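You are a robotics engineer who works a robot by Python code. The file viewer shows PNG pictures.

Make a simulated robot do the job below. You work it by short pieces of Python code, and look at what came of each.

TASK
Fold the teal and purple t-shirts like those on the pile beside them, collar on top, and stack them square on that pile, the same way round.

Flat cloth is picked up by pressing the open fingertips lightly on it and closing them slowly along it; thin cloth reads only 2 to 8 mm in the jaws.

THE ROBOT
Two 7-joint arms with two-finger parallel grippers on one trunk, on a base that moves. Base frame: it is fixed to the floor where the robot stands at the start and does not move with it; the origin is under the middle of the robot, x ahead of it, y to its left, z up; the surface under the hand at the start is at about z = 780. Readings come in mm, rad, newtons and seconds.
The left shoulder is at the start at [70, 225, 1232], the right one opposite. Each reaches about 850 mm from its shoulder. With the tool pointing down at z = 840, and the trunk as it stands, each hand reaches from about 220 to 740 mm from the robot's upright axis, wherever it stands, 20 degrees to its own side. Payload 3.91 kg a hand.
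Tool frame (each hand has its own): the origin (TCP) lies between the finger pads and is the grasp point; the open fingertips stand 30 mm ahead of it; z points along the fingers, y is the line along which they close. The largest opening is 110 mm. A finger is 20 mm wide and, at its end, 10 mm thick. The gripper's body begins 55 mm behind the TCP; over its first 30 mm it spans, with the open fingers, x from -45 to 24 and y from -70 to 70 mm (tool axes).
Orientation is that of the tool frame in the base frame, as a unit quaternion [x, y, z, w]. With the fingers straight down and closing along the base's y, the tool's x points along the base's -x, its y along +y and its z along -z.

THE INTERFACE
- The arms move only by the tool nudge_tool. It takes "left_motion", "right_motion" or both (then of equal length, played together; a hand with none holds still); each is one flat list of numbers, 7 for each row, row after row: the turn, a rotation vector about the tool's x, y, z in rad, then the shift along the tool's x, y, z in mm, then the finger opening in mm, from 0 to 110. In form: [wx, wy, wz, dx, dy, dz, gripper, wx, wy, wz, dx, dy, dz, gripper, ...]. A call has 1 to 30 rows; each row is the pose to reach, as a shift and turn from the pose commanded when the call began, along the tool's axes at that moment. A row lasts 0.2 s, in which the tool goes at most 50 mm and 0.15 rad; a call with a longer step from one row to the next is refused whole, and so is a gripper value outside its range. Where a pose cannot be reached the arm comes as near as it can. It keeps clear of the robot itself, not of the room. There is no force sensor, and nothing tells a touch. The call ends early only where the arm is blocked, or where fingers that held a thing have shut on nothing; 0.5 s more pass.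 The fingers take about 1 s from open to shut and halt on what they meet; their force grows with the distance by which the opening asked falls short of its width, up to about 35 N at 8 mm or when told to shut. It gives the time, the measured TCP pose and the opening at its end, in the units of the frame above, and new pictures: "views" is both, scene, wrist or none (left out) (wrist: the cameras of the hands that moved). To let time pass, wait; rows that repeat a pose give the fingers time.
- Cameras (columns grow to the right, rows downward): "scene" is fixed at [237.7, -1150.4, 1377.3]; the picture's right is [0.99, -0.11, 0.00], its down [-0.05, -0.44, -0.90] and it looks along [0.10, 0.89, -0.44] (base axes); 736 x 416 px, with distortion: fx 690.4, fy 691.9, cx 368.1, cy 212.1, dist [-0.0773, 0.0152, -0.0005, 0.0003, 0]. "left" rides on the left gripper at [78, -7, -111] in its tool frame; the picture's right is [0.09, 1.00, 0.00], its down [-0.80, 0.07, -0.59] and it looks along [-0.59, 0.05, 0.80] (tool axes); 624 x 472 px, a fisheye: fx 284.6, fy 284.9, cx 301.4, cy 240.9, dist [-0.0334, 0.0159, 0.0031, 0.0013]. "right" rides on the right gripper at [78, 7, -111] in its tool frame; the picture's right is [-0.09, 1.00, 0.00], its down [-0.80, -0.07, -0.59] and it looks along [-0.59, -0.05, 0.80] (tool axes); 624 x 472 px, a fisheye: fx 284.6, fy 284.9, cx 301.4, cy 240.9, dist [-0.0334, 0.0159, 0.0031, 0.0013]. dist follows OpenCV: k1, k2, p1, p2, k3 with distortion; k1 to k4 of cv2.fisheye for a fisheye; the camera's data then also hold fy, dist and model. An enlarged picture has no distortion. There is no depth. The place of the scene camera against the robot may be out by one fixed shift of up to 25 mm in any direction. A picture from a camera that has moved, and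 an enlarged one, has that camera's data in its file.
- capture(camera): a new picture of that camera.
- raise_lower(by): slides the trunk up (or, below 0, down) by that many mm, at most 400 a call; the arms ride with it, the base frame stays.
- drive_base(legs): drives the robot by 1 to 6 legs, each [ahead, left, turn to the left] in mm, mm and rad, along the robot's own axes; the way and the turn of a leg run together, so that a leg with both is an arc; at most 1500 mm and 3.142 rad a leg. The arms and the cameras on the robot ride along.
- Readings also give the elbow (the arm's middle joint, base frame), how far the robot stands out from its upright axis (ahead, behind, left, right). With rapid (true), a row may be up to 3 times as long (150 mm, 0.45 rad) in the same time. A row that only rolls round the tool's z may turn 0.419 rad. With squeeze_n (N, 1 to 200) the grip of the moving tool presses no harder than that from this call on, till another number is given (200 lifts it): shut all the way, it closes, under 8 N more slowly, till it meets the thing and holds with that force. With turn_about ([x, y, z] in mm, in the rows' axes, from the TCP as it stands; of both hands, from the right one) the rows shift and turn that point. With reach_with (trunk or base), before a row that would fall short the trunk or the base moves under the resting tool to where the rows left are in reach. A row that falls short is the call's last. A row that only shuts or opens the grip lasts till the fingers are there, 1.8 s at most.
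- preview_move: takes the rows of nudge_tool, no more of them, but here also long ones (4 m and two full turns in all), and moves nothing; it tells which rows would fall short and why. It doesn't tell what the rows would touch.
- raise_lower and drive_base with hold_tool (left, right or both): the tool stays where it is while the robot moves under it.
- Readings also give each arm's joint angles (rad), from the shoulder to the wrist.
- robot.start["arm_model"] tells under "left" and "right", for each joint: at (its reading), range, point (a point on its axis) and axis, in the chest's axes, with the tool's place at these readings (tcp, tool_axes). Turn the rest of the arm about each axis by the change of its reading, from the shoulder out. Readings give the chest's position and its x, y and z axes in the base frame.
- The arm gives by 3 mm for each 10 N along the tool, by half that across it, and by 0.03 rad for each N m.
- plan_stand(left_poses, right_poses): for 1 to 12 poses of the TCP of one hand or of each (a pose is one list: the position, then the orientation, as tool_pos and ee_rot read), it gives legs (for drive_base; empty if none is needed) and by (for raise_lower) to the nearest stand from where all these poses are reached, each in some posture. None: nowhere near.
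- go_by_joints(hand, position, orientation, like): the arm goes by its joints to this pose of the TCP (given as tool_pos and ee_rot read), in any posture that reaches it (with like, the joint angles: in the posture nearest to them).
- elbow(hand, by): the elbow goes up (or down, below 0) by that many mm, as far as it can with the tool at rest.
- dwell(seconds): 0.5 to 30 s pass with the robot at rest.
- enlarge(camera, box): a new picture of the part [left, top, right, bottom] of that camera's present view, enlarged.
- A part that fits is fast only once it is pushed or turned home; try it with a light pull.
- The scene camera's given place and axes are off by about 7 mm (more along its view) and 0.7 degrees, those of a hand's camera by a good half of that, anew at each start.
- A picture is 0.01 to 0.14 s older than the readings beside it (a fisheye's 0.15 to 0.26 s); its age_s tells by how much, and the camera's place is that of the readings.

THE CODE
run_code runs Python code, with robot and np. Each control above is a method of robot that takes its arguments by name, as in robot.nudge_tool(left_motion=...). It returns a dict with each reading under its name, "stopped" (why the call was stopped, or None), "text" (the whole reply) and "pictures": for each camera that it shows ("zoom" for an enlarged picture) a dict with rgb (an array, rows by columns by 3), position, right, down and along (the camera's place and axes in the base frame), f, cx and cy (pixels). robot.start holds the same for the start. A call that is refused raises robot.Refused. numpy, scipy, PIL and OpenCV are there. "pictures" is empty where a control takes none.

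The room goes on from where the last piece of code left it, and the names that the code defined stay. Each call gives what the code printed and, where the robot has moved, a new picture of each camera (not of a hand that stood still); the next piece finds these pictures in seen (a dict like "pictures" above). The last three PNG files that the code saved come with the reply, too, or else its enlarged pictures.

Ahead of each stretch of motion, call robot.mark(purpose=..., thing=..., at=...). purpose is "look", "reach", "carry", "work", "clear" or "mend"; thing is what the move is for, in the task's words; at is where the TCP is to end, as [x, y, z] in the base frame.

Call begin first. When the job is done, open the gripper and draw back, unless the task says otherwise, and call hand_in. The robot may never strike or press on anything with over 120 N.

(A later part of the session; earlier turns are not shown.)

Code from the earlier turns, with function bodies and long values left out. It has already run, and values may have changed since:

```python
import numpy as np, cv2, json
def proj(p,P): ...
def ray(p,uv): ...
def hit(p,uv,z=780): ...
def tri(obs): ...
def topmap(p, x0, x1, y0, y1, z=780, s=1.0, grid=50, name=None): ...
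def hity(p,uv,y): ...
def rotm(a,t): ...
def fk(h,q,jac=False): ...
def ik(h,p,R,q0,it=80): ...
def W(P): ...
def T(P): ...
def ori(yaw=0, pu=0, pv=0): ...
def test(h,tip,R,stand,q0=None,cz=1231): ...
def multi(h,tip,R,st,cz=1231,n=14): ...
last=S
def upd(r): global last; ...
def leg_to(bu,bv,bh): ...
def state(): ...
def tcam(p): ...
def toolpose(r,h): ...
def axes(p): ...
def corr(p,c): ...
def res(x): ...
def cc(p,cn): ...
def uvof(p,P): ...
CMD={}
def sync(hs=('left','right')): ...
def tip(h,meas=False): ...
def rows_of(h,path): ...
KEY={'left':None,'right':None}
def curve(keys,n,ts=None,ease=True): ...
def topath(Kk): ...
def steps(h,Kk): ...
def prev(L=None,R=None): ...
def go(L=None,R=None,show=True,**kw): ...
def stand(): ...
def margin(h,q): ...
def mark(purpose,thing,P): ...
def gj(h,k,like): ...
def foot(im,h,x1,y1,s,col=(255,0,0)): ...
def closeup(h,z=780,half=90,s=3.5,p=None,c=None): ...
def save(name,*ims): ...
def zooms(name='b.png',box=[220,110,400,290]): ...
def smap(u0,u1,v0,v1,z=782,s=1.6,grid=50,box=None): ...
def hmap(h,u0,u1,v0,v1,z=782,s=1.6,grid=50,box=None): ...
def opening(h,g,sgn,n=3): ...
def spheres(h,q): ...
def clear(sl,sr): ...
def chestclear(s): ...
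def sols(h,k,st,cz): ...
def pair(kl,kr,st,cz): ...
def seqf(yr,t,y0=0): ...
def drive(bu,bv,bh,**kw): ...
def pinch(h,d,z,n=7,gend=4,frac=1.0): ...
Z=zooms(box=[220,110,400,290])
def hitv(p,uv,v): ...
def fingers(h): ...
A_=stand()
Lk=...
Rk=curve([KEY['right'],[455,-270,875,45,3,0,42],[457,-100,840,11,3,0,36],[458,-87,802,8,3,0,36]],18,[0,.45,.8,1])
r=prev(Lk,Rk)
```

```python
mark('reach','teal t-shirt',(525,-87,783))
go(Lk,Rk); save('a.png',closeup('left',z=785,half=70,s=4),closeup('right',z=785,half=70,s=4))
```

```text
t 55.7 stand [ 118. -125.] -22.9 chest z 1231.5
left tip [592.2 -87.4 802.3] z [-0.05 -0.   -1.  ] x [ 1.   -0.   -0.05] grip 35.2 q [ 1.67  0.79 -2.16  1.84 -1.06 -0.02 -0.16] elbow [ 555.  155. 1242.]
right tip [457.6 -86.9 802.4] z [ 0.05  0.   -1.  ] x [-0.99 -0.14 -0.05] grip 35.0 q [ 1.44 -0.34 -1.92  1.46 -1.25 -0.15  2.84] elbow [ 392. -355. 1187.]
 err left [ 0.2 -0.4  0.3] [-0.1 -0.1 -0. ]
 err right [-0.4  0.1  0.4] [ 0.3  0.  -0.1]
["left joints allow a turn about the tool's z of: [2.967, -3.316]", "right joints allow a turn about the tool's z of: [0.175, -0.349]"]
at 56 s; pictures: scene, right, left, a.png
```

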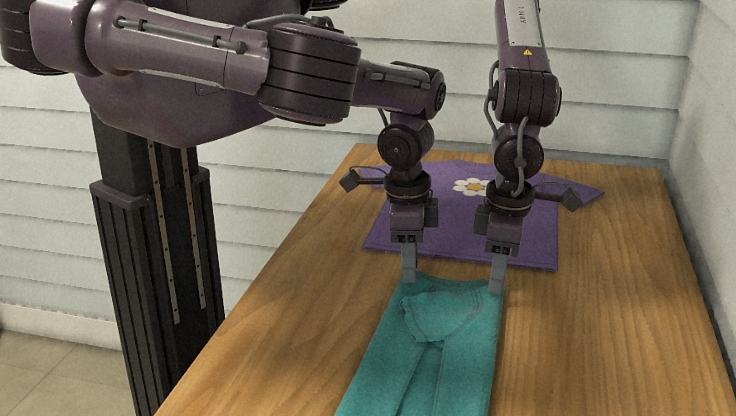

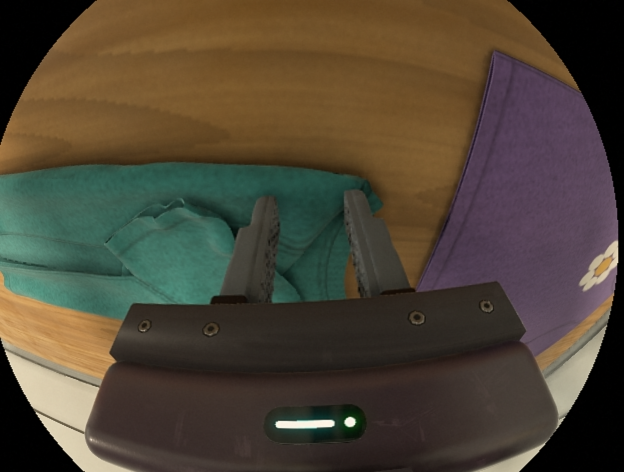

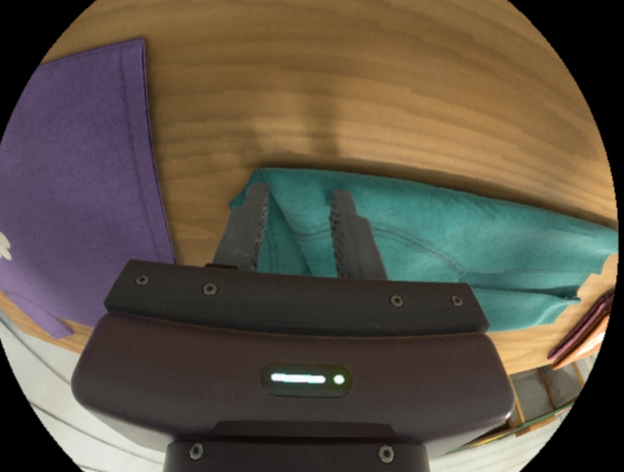

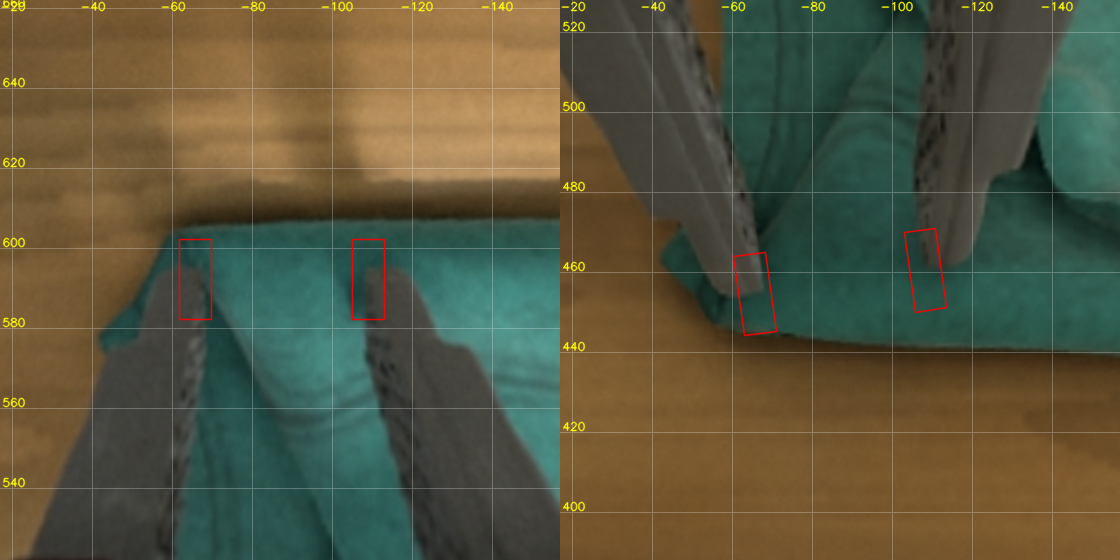

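```python
Lk=curve([KEY['left'],[592,-86,781,-180,-3,0,36]],4);Rk=curve([KEY['right'],[458,-85,781,8,3,0,36]],4)
go(Lk,Rk)
go(pinch('left',(0,-1),781,n=5),pinch('right',(0.14,-0.99),781,n=5));Z=zooms()
```

```text
t 57.2 stand [ 118. -125.] -22.9 chest z 1232.4
left tip [591.7 -87.2 784.5] z [-0.05 -0.   -1.  ] x [ 1.   -0.   -0.05] grip 35.0 q [ 1.62  0.77 -2.17  1.8  -1.02 -0.04 -0.18] elbow [ 557.  151. 1233.]
right tip [458.  -85.2 784.5] z [ 0.05  0.   -1.  ] x [-0.99 -0.14 -0.05] grip 34.8 q [ 1.35 -0.34 -1.91  1.4  -1.26 -0.21  2.78] elbow [ 388. -354. 1165.]
 err left [-0.3 -1.2  3.5] [-0.2 -0.2 -0.1]
 err right [ 0.  -0.2  3.5] [ 0.2  0.  -0.1]
["left joints allow a turn about the tool's z of: [2.967, -3.316]", "right joints allow a turn about the tool's z of: [0.349, -0.175]"]
t 59.0 stand [ 118. -125.] -22.9 chest z 1232.1
left tip [ 592.6 -101.4  784.7] z [-0.05 -0.   -1.  ] x [ 1.   -0.   -0.05] grip 7.2 q [ 1.61  0.73 -2.15  1.78 -1.03 -0.04 -0.15] elbow [ 561.  137. 1231.]
right tip [459.8 -99.8 784.5] z [ 0.05  0.   -1.  ] x [-0.99 -0.14 -0.05] grip 3.5 q [ 1.36 -0.29 -1.91  1.44 -1.25 -0.22  2.76] elbow [ 388. -368. 1166.]
 err left [0.6 0.6 3.7] [-0.1 -0.3 -0. ]
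 err right [-0.4  1.   3.5] [0.2 0.  0.1]
["left joints allow a turn about the tool's z of: [2.967, -3.316]", "right joints allow a turn about the tool's z of: [0.349, -1.047]"]
at 59 s; pictures: scene, right, left, b.png
```

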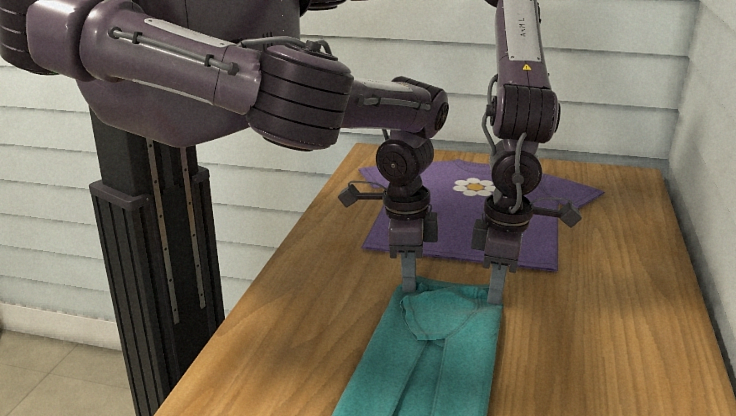

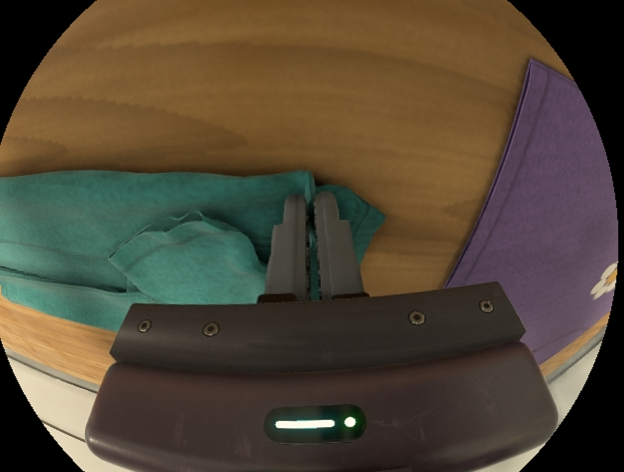

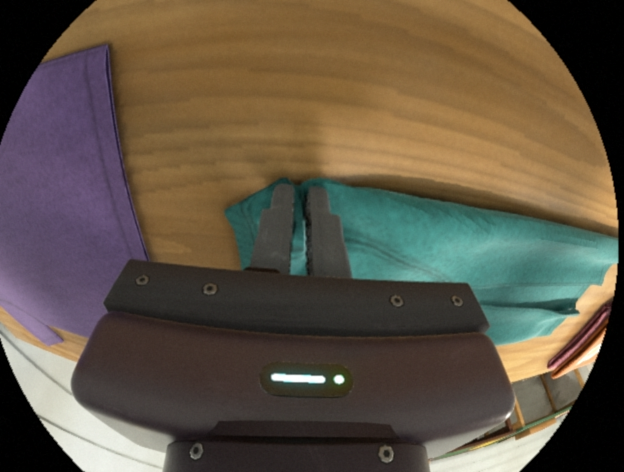

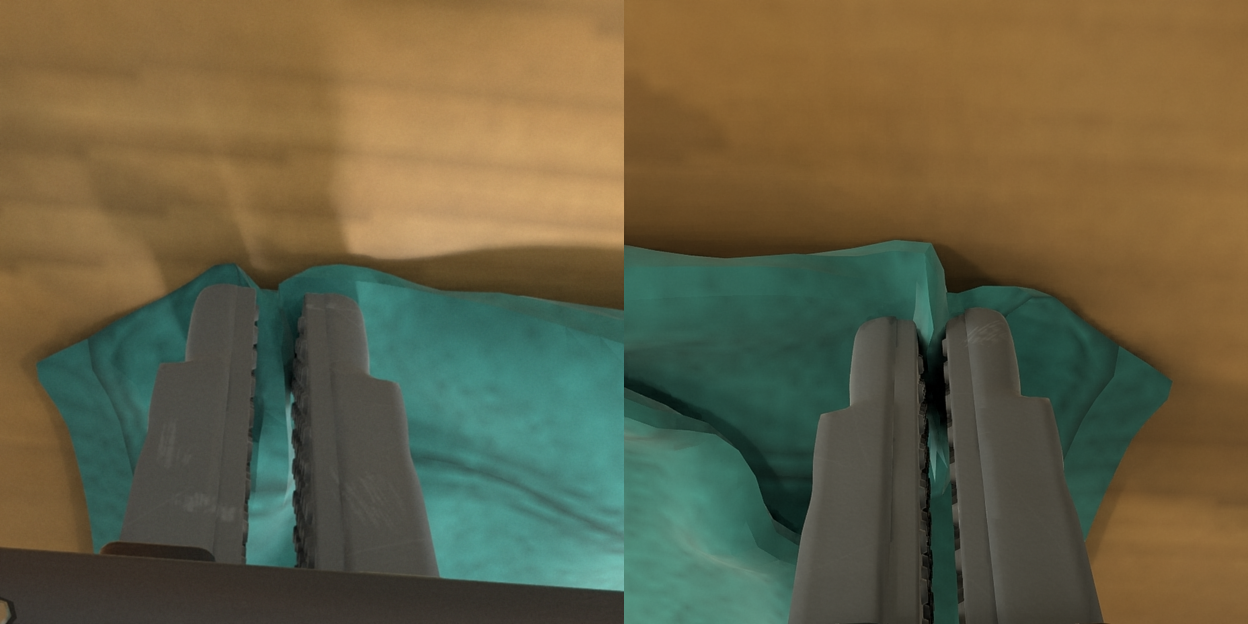

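```python
mark('work','teal t-shirt',(525,-436,808))
Lk=curve([KEY['left'],[592,-116,815,-180,-3,0,0],[592,-180,885,-180,-3,3,0],[592,-266,946,-180,-3,8,0]],12,[0,.2,.58,1])
Rk=curve([KEY['right'],[459,-115,815,8,3,0,0],[457,-179,885,8,3,3,0],[456,-265,946,8,3,8,0]],12,[0,.2,.58,1])
r=prev(Lk,Rk)
if not any('short' in k for k in r):
    go(Lk,Rk);Z=zooms(box=[160,60,460,340])
```

```text
left max step (np.float64(28.7), np.float64(0.019)) 12
right max step (np.float64(28.6), np.float64(0.019)) 12
every row is in reach
t 62.7 stand [ 118. -125.] -22.9 chest z 1231.3
left tip [ 591.6 -266.6  946.1] z [-0.05  0.14 -0.99] x [ 1.    0.01 -0.05] grip 6.5 q [ 1.96  0.12 -2.1   1.46 -1.27  0.5   0.1 ] elbow [ 538.  -34. 1336.]
right tip [ 455.8 -265.9  946.3] z [ 0.05  0.14 -0.99] x [-0.99 -0.13 -0.07] grip 3.2 q [ 1.81  0.4  -1.78  2.06 -1.22  0.13  2.7 ] elbow [ 311. -557. 1294.]
 err left [-0.4 -0.6  0.1] [-0.2 -0.3  0. ]
 err right [-0.2 -0.9  0.3] [-0.  0.  0.]
["left joints allow a turn about the tool's z of: [3.316, -2.967]", "right joints allow a turn about the tool's z of: [0.349, -6.109]"]
at 64 s; pictures: scene, right, left, b.png
```

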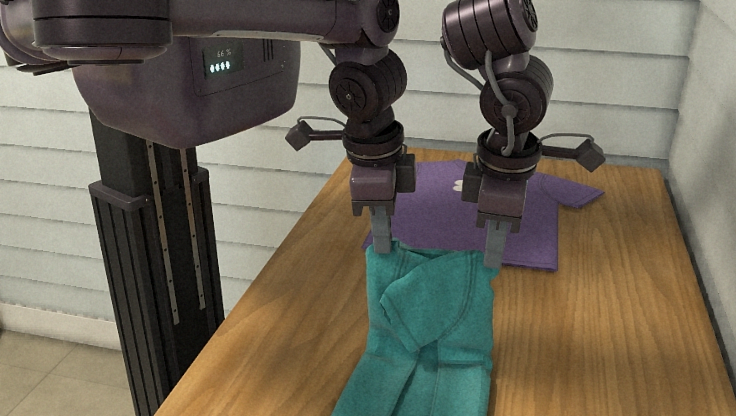

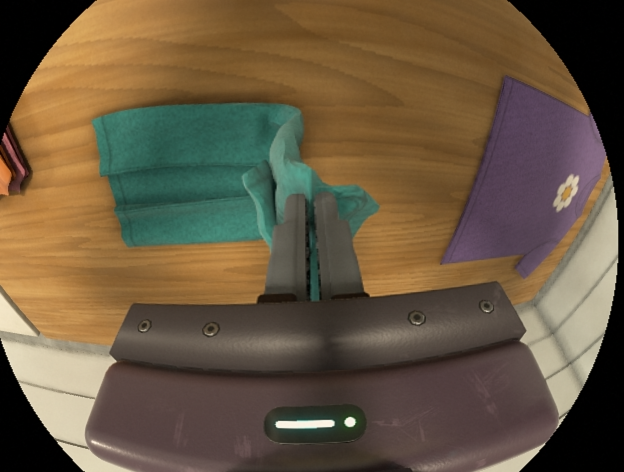

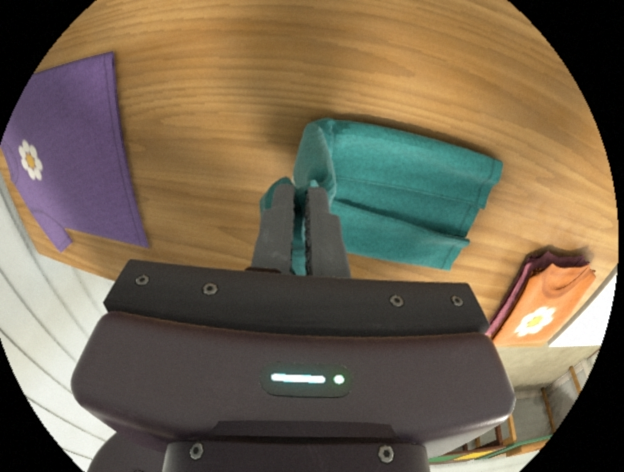

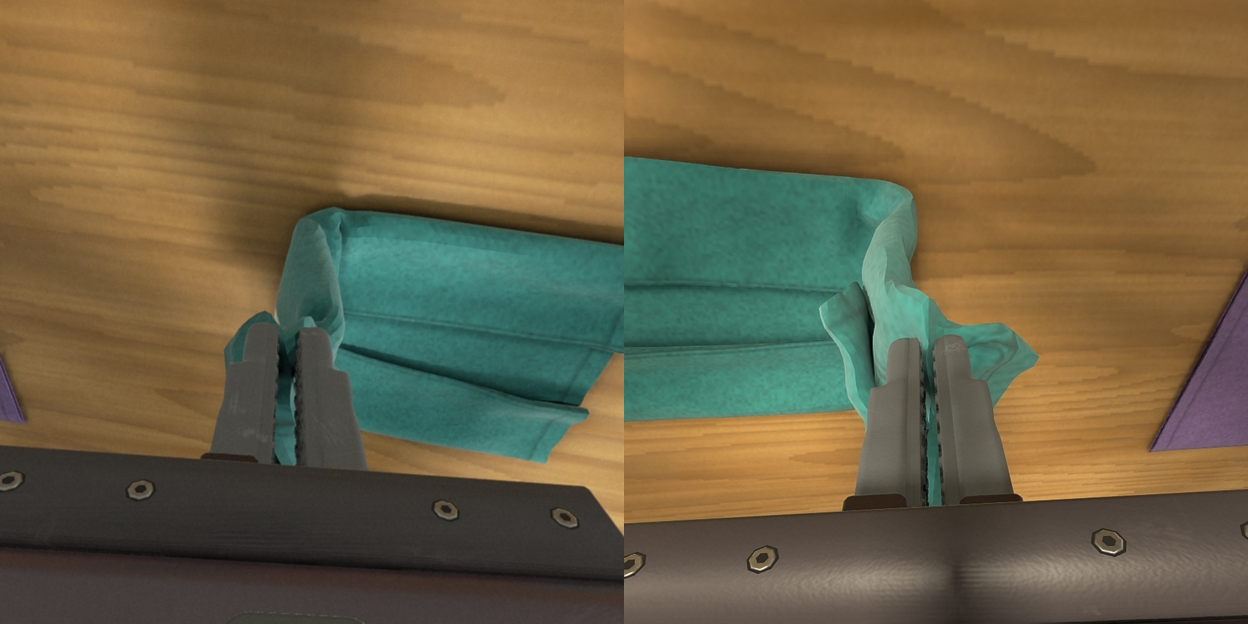

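```python
keep={h:(dict(CMD[h]),KEY[h].copy()) for h in CMD}
drive(116,-300,-32,hold_tool='both')
save('a.png',hmap('left',380,660,-540,-200,z=785,grid=20,s=2),hmap('right',380,660,-540,-200,z=785,grid=20,s=2))
```

```text
t 70.1 stand [ 113. -296.] -32.1 chest z 1232.5
left tip [ 593.  -261.3  946. ] z [-0.05  0.14 -0.99] x [ 1.    0.01 -0.05] grip 6.5 q [ 2.19  0.92 -2.31  2.09 -1.35  0.26  0.03] elbow [ 559.  -33. 1334.]
right tip [ 456.8 -260.   946.1] z [ 0.06  0.14 -0.99] x [-0.99 -0.13 -0.07] grip 3.2 q [ 1.78 -0.32 -1.69  1.64 -1.22  0.15  2.87] elbow [ 349. -570. 1290.]
{'left': array([ 593.  , -261.26,  946.02, -180.07,   -2.9 ,    7.88,    0.  ]), 'right': array([ 456.77, -260.03,  946.12,    8.02,    3.26,    7.79,    0.  ])}
at 70 s; pictures: scene, right, left, a.png
```

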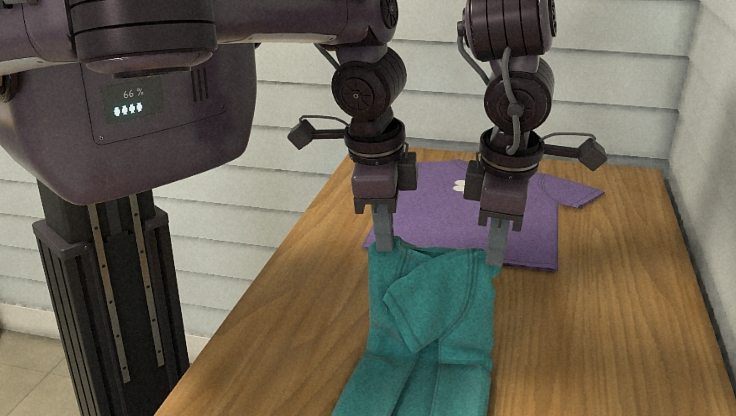

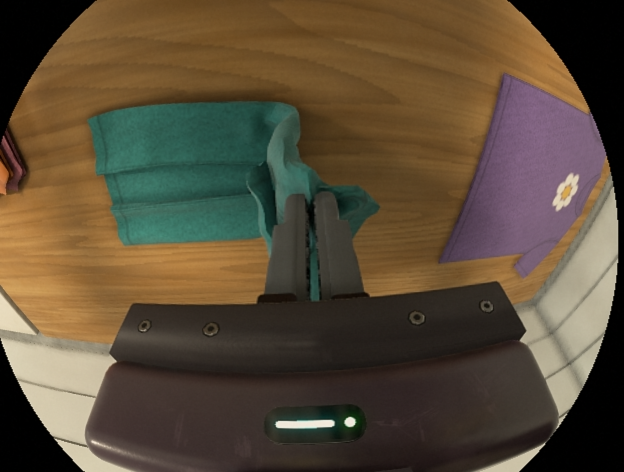

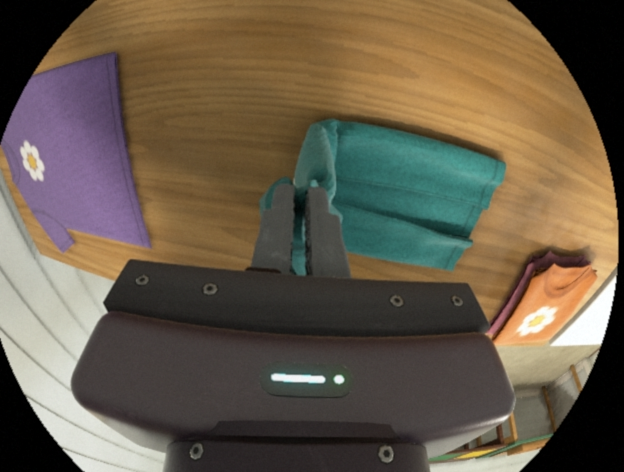

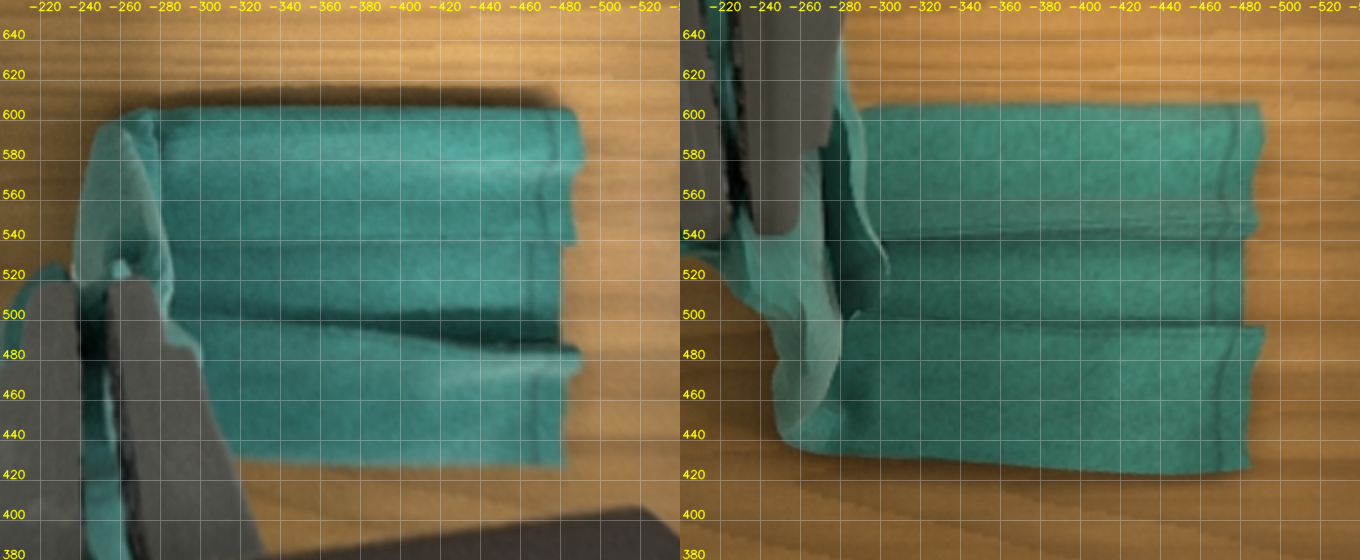

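```python
Lk=curve([KEY['left'],[591,-335,895,-180,-3,16,0],[589,-400,838,-180,-3,24,0],[589,-427,806,-180,-3,28,0]],13,[0,.38,.75,1])
Rk=curve([KEY['right'],[455,-335,895,5,3,16,0],[453,-400,838,2,3,24,0],[453,-427,806,0,3,28,0]],13,[0,.38,.75,1])
r=prev(Lk,Rk)
if not any('short' in k for k in r):
    go(Lk,Rk);Z=zooms(box=[180,80,440,320])
    save('a.png',hmap('left',380,660,-540,-220,z=792,grid=20,s=2),hmap('right',380,660,-540,-220,z=792,grid=20,s=2))
```

```text
left max step (np.float64(25.3), np.float64(0.039)) 13
right max step (np.float64(25.3), np.float64(0.042)) 13
every row is in reach
t 73.4 stand [ 113. -296.] -32.1 chest z 1234.8
left tip [ 587.8 -428.7  806.3] z [-0.05  0.47 -0.88] x [ 1.    0.02 -0.05] grip 6.5 q [ 1.6  -0.07 -2.36  1.05 -1.39  0.5   0.03] elbow [ 530. -328. 1228.]
right tip [ 451.8 -428.   805.8] z [ 0.05  0.47 -0.88] x [-1.    0.02 -0.05] grip 3.2 q [ 1.43  0.37 -1.96  1.74 -0.76  0.1   2.36] elbow [ 247. -750. 1187.]
 err left [-1.2 -1.7  0.3] [-0.   0.1 -0.4]
 err right [-1.2 -1.  -0.2] [ 0.3 -0.2  0.2]
["left joints allow a turn about the tool's z of: [3.142, -2.967]", "right joints allow a turn about the tool's z of: [0.873, -5.76]"]
at 75 s; pictures: scene, right, left, b.png, a.png
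```

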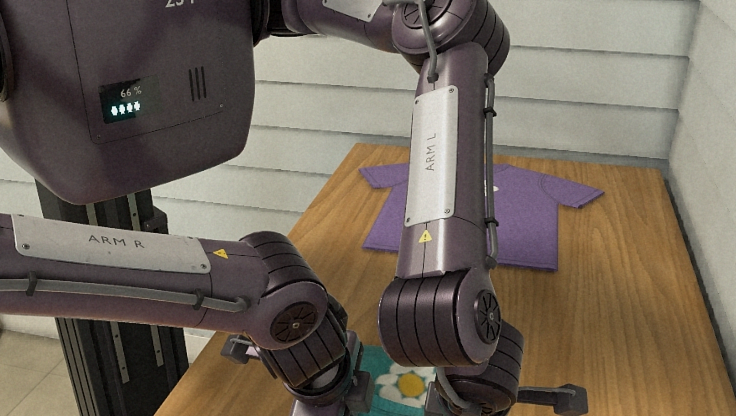

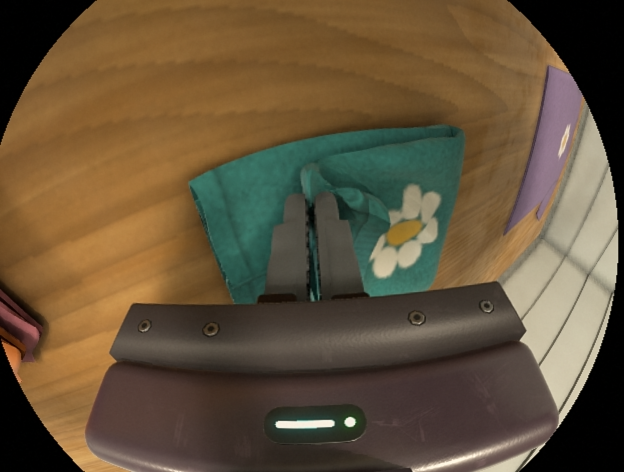

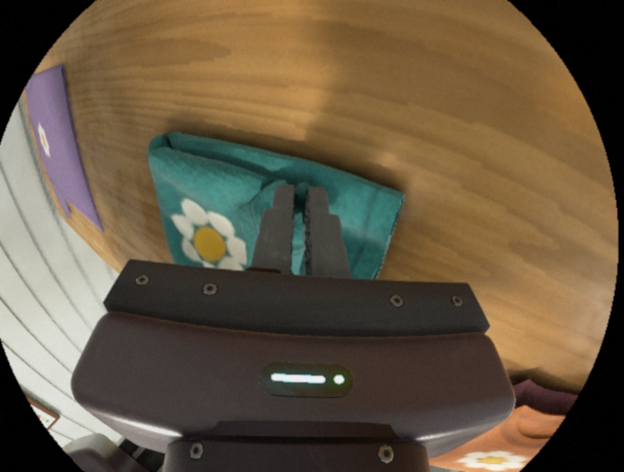

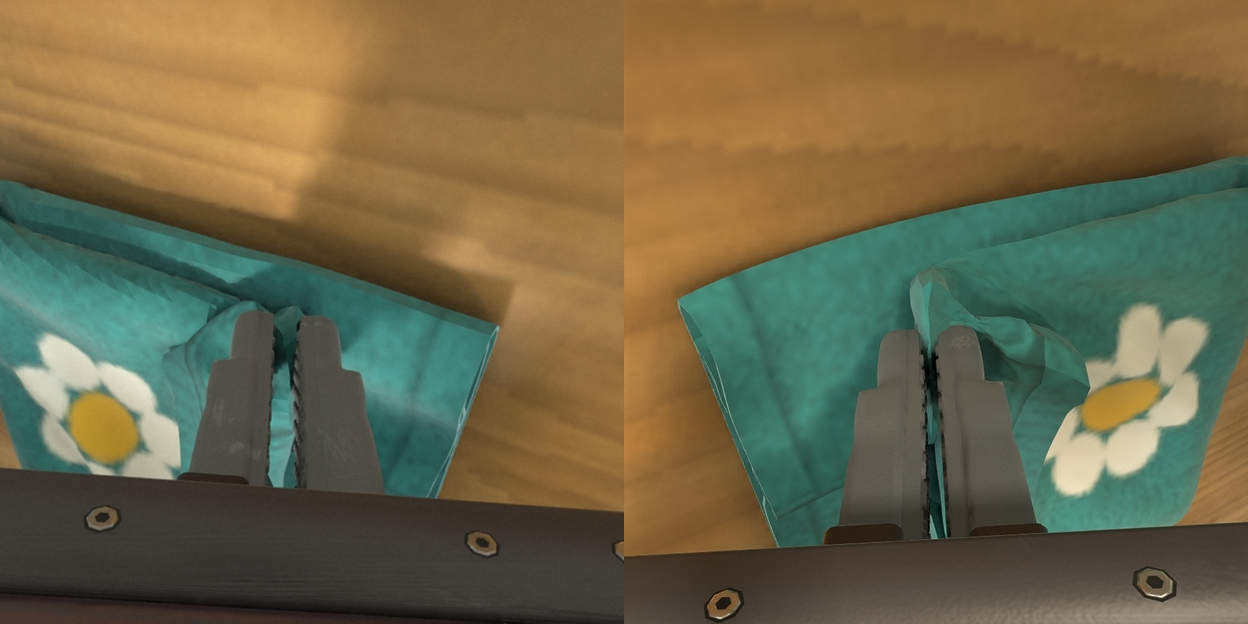

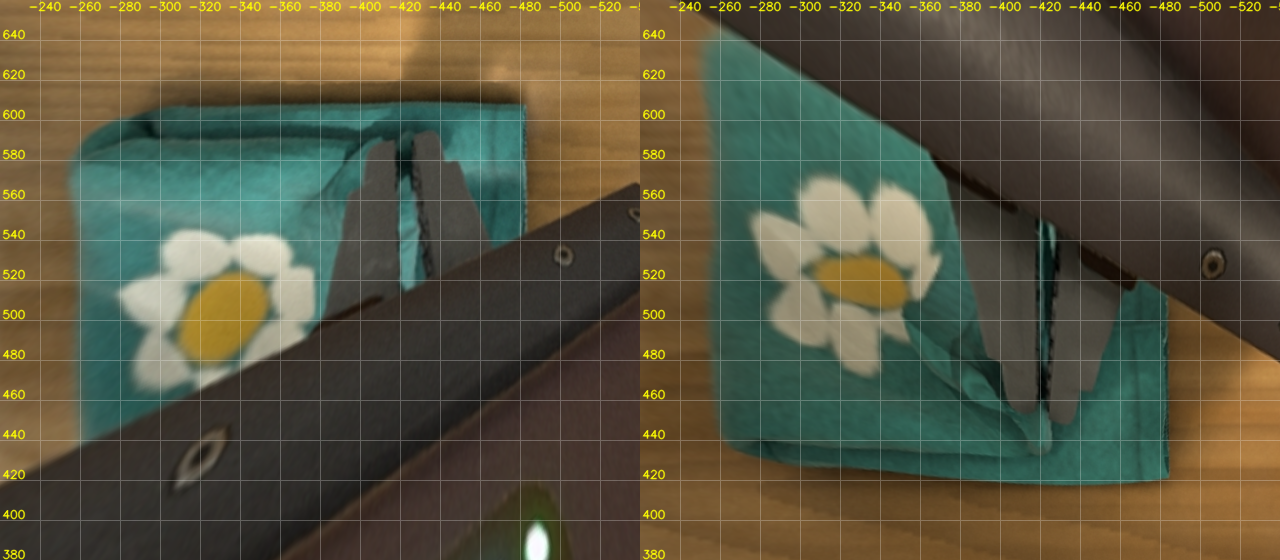

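```python
mark('work','teal t-shirt',(520,-500,803))
go(opening('left',44,(0,1)),opening('right',44,(0,1)));Z=zooms(box=[190,90,430,310])
print(fingers('left'),fingers('right'))
```

```text
t 76.1 stand [ 113. -296.] -32.1 chest z 1232.7
left tip [ 588.8 -411.2  815.8] z [-0.05  0.47 -0.88] x [ 1.    0.02 -0.05] grip 44.5 q [ 1.64  0.   -2.33  1.17 -1.39  0.46  0.06] elbow [ 544. -311. 1240.]
right tip [ 452.7 -410.4  815.2] z [ 0.06  0.47 -0.88] x [-1.    0.02 -0.05] grip 43.2 q [ 1.45  0.34 -1.95  1.77 -0.78  0.08  2.42] elbow [ 257. -742. 1190.]
 err left [-0.2 -1.8  0.4] [ 0.1  0.2 -0.3]
 err right [-0.3 -1.  -0.1] [-0.1 -0.2  0.1]
["left joints allow a turn about the tool's z of: [3.142, -2.967]", "right joints allow a turn about the tool's z of: [0.698, -5.76]"]
[array([ 589., -392.,  826.]), array([ 589., -431.,  805.])] [array([ 453., -429.,  805.]), array([ 453., -391.,  825.])]
at 77 s; pictures: scene, right, left, b.png
```

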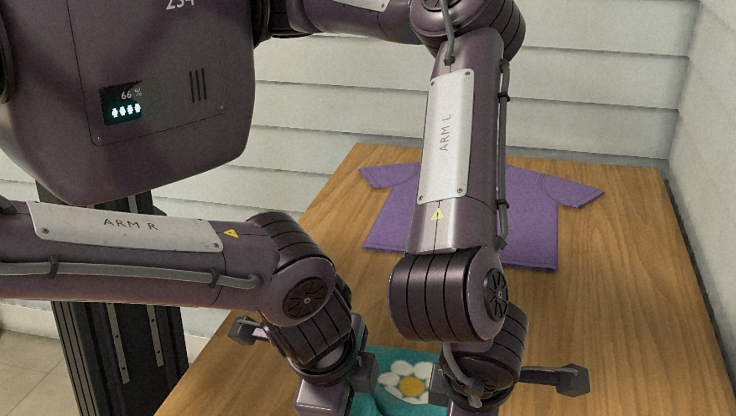

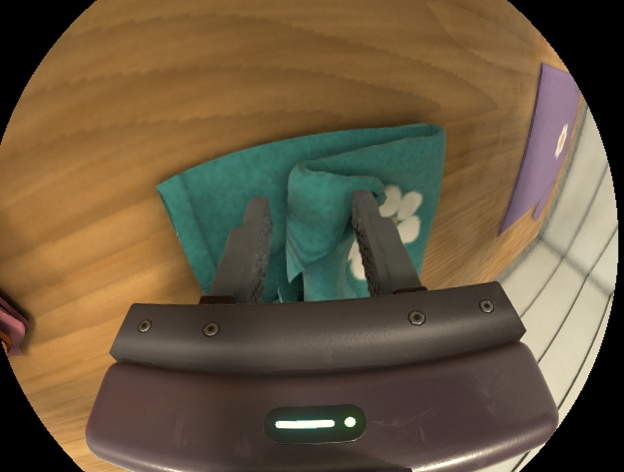

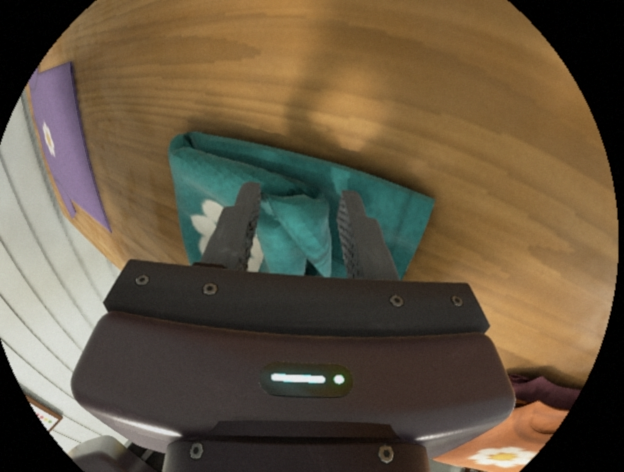

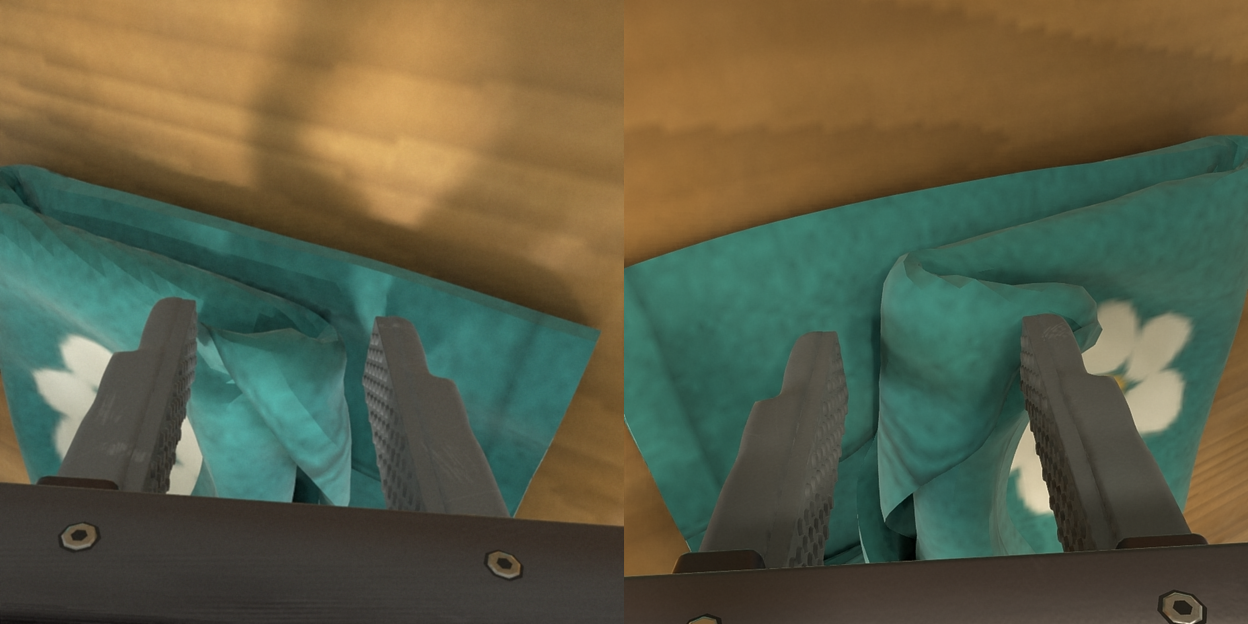

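```python
save('a.png',hmap('left',400,640,-500,-240,z=803,grid=20,s=3,box=[150,100,450,310]),hmap('right',400,640,-500,-240,z=803,grid=20,s=3,box=[150,100,460,320]))
za=robot.enlarge(camera='scene',box=[330,330,490,416])['pictures']['zoom'];save('b.png',za['rgb'])
```

```text
at 77 s; pictures: a.png, b.png
```

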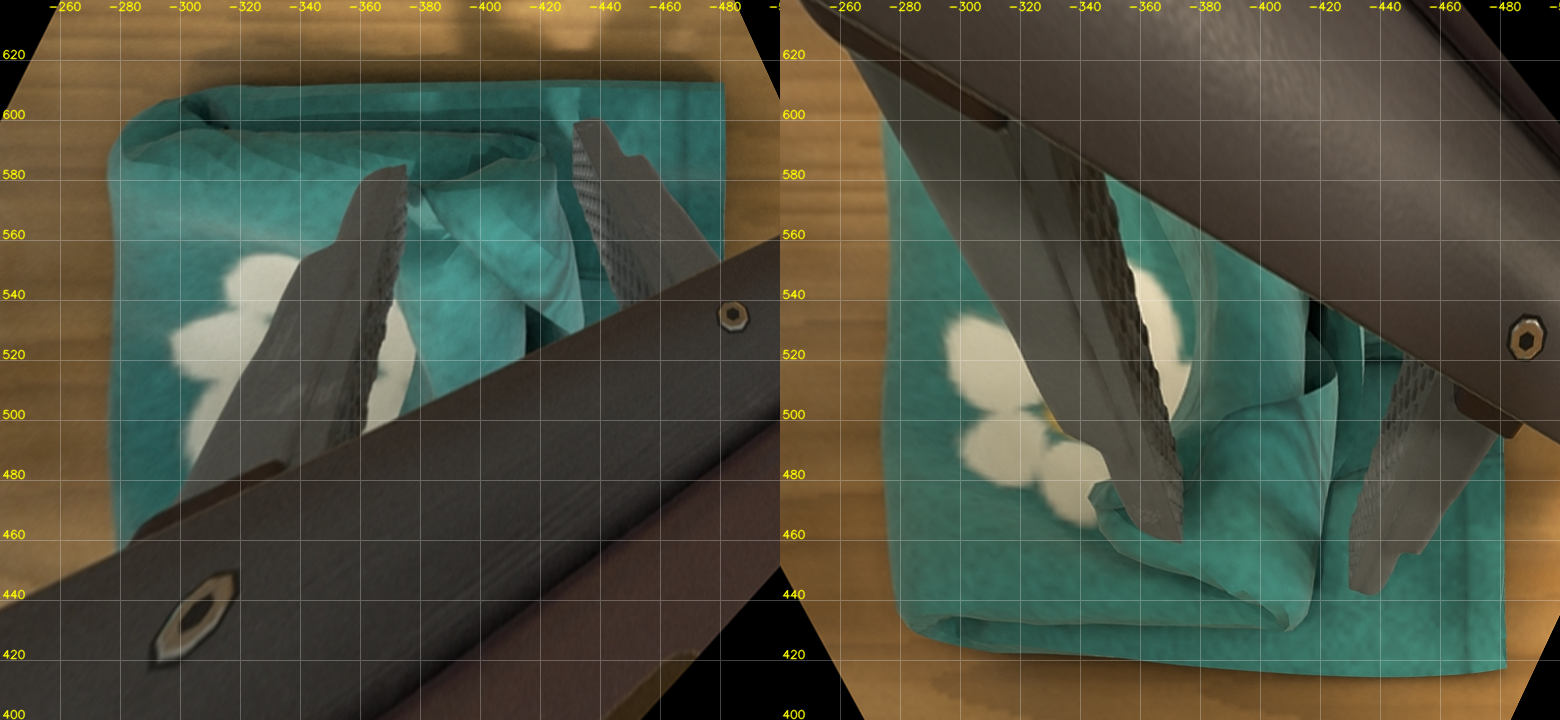

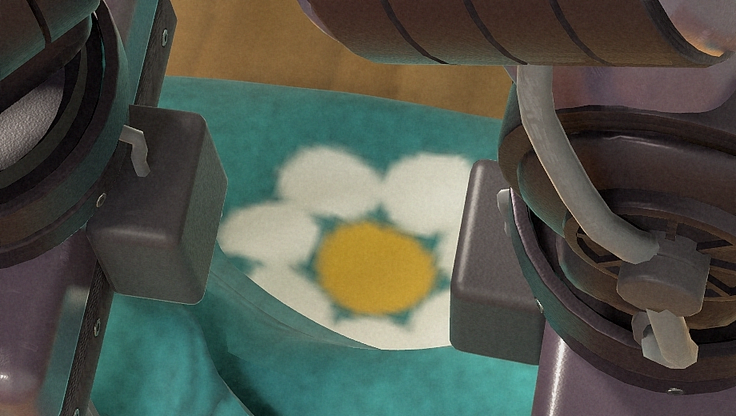

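```python
def bytrail(u,v,z,yaw,pu,pv,g,d):
    # key whose finger on side d (table xy) has its pad edge at u,v,z
    y=ori(yaw,pu,pv)[:,1]; y=y*np.sign(y[:2]@np.array(d)); c=np.array([u,v,z])-y*g/2
    return [*c,yaw,pu,pv,g]
def sweepkeys(u,yaw,pu): return [bytrail(u,-360,836,yaw,pu,8,60,(0,1)),bytrail(u,-337,818,yaw,pu,-15,76,(0,1)),bytrail(u,-338,802,yaw,pu,-20,80,(0,1)),bytrail(u,-405,801,yaw,pu,-20,80,(0,1))]
Lk=curve([KEY['left']]+sweepkeys(576,-180,-7),16,[0,.22,.45,.6,1]);Rk=curve([KEY['right']]+sweepkeys(466,0,7),16,[0,.22,.45,.6,1])
r=prev(Lk,Rk)
if not any('short' in k for k in r):
    go(Lk,Rk);Z=zooms(box=[170,90,450,320])
```

```text
left max step (np.float64(12.7), np.float64(0.151)) 16
right max step (np.float64(12.7), np.float64(0.151)) 16
right hand would fall short: row 8, 9, 10, 11, 12, 13 (row 8: the arm would meet the robot's body; short by 5.0 mm and 0.07 rad; another posture of the arm reaches the last pose; with reach_with the robot looks for a place from which the rows are in reach)
at 77 s; pictures: scene
```

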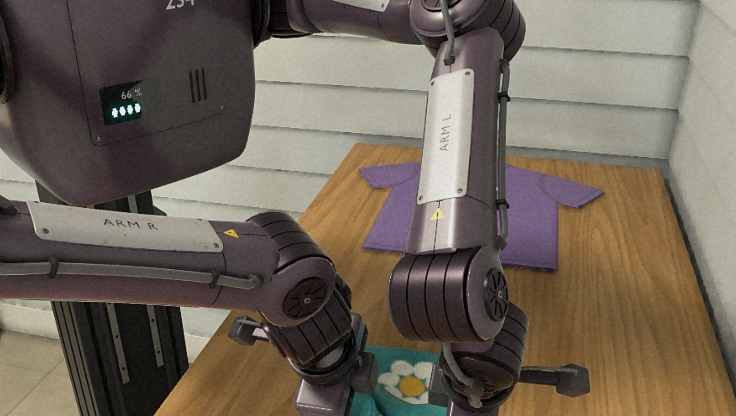

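```python
def sweepkeys(u,yaw,pu): return [bytrail(u,-358,833,yaw,pu,18,82,(0,1)),bytrail(u,-337,817,yaw,pu,4,104,(0,1)),bytrail(u,-338,802,yaw,pu,-4,106,(0,1)),bytrail(u,-405,801,yaw,pu,-4,106,(0,1))]
Lk=curve([KEY['left']]+sweepkeys(576,-180,-7),16,[0,.24,.45,.6,1]);Rk=curve([KEY['right']]+sweepkeys(466,0,6),16,[0,.24,.45,.6,1])
r=prev(Lk,Rk)
if not any('short' in k for k in r):
    go(Lk,Rk);Z=zooms(box=[170,90,450,320])
```

```text
left max step (np.float64(12.7), np.float64(0.096)) 16
right max step (np.float64(12.7), np.float64(0.096)) 16
every row is in reach
t 80.1 stand [ 113. -296.] -32.1 chest z 1233.9
left tip [ 574.9 -458.8  804.4] z [-0.12 -0.07 -0.99] x [ 0.99 -0.01 -0.12] grip 106.2 q [ 1.64  0.46 -2.13  1.58 -0.96  0.16  0.11] elbow [ 594. -187. 1242.]
right tip [ 465.8 -458.6  804.4] z [ 0.11 -0.07 -0.99] x [-0.99 -0.01 -0.1 ] grip 105.8 q [ 1.58  0.   -2.04  1.7  -1.12 -0.18  2.7 ] elbow [ 321. -665. 1229.]
 err left [-1.1 -0.9 -0.3] [-0.1 -0.1 -0.1]
 err right [-0.2 -0.7 -0.3] [ 0.1 -0.1 -0. ]
["left joints allow a turn about the tool's z of: [3.316, -3.142]", "right joints allow a turn about the tool's z of: [0.349, -2.793]"]
at 81 s; pictures: scene, right, left, b.png
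```

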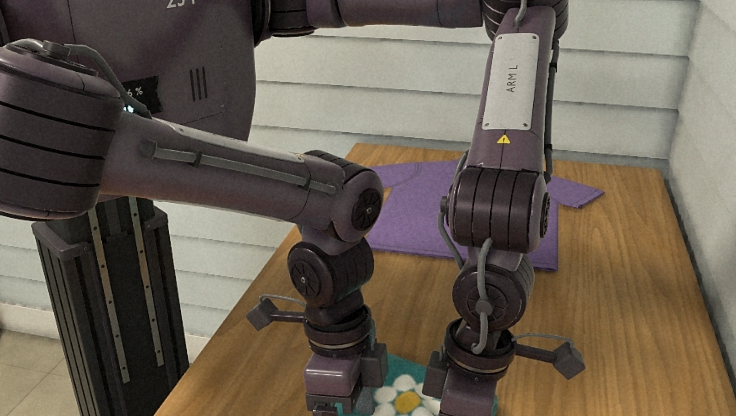

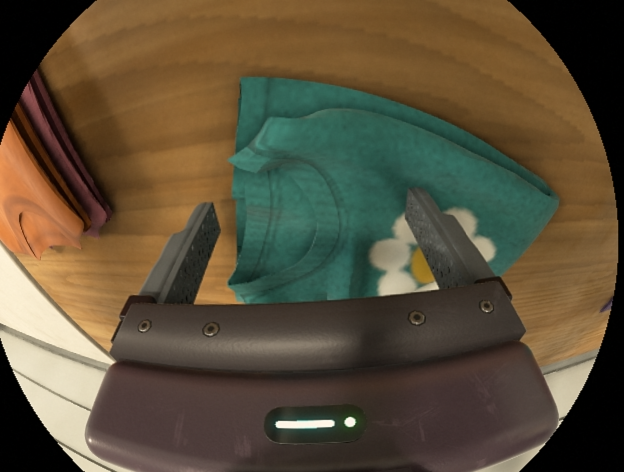

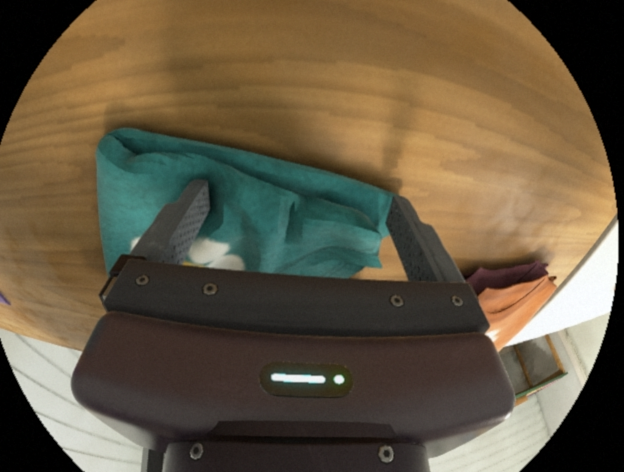

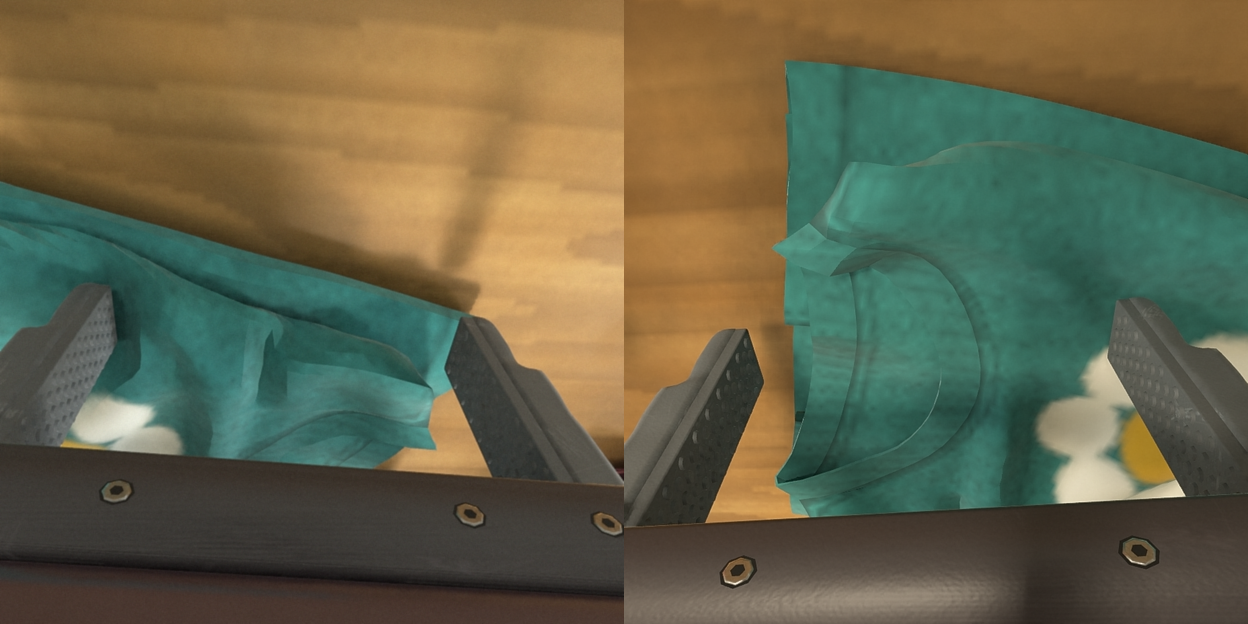

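```python
save('a.png',hmap('left',380,660,-560,-260,z=793,grid=20,s=2.6),hmap('right',380,660,-560,-260,z=793,grid=20,s=2.6))
```

```text
at 81 s; pictures: a.png
```

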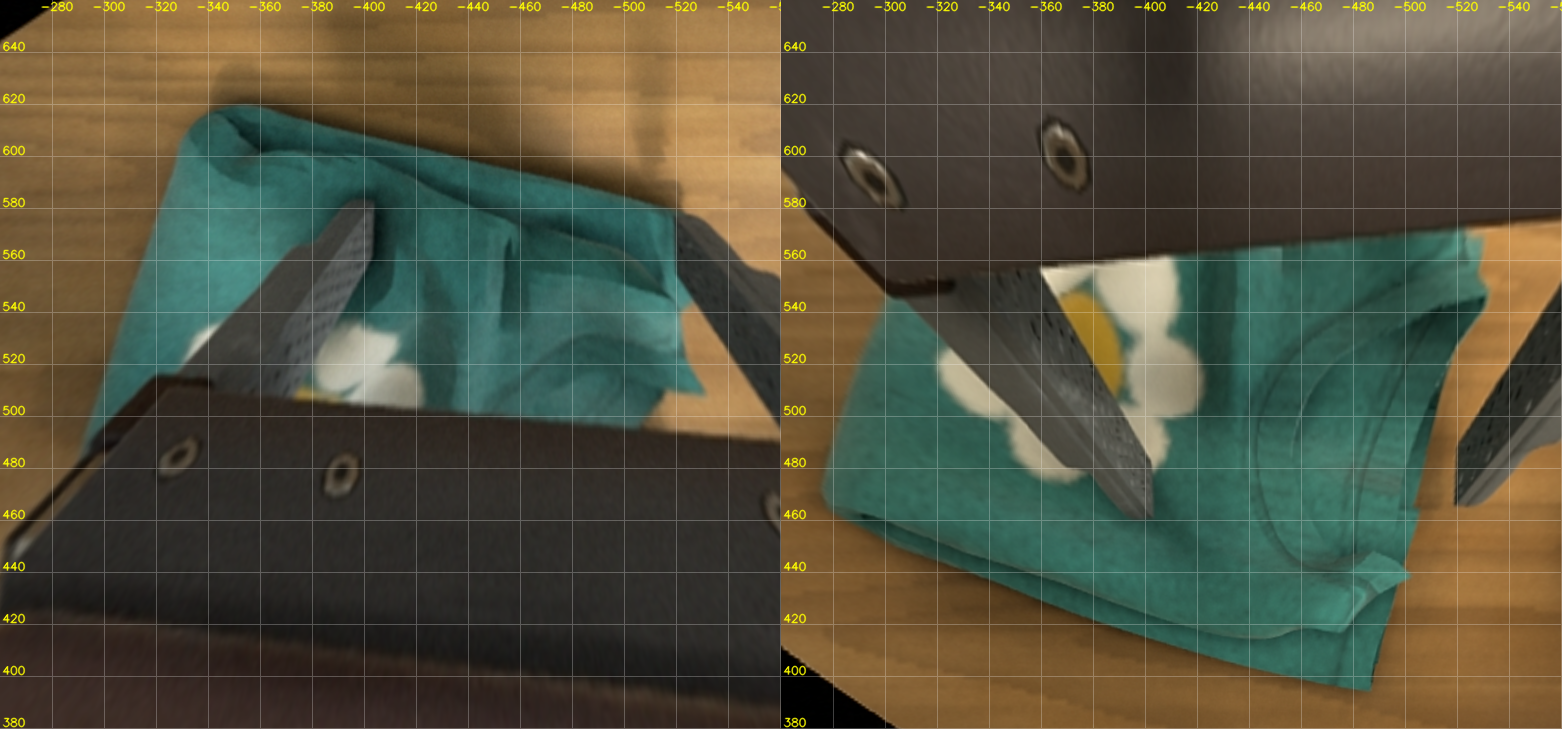

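```python
mark('reach','teal t-shirt',(490,-478,790))
Lk=curve([KEY['left'],[576,-460,830,-181,-6,-3,100],[572,-470,885,-194,-4,0,70]],8,[0,.35,1]);Rk=curve([KEY['right'],[464,-457,830,-1,5,-3,100],[440,-438,885,-14,4,0,70]],8,[0,.35,1])
r=prev(Lk,Rk)
if not any('short' in k for k in r):
    go(Lk,Rk)
    save('a.png',hmap('left',360,660,-560,-260,z=795,grid=20,s=2.6),hmap('right',360,660,-560,-260,z=795,grid=20,s=2.6))
    Z=zooms(box=[170,40,470,310])
```

```text
left max step (np.float64(13.2), np.float64(0.059)) 8
right max step (np.float64(14.5), np.float64(0.061)) 8
every row is in reach
t 83.2 stand [ 113. -296.] -32.1 chest z 1234.8
left tip [ 570.5 -471.4  885.5] z [-0.07  0.   -1.  ] x [ 0.97 -0.24 -0.07] grip 70.2 q [ 1.83  0.39 -2.11  1.65 -1.1   0.27 -0.  ] elbow [ 583. -205. 1299.]
right tip [ 439.4 -438.7  885.1] z [ 0.07  0.   -1.  ] x [-0.97  0.24 -0.07] grip 69.8 q [ 1.62  0.11 -1.8   1.89 -1.32 -0.09  3.02] elbow [ 304. -693. 1245.]
 err left [-1.5 -1.4  0.5] [0.1 0.1 0. ]
 err right [-0.6 -0.7  0.1] [0.1 0.1 0. ]
["left joints allow a turn about the tool's z of: [3.142, -3.142]", "right joints allow a turn about the tool's z of: [0.0, -5.411]"]
at 83 s; pictures: scene, right, left, a.png, b.png
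```

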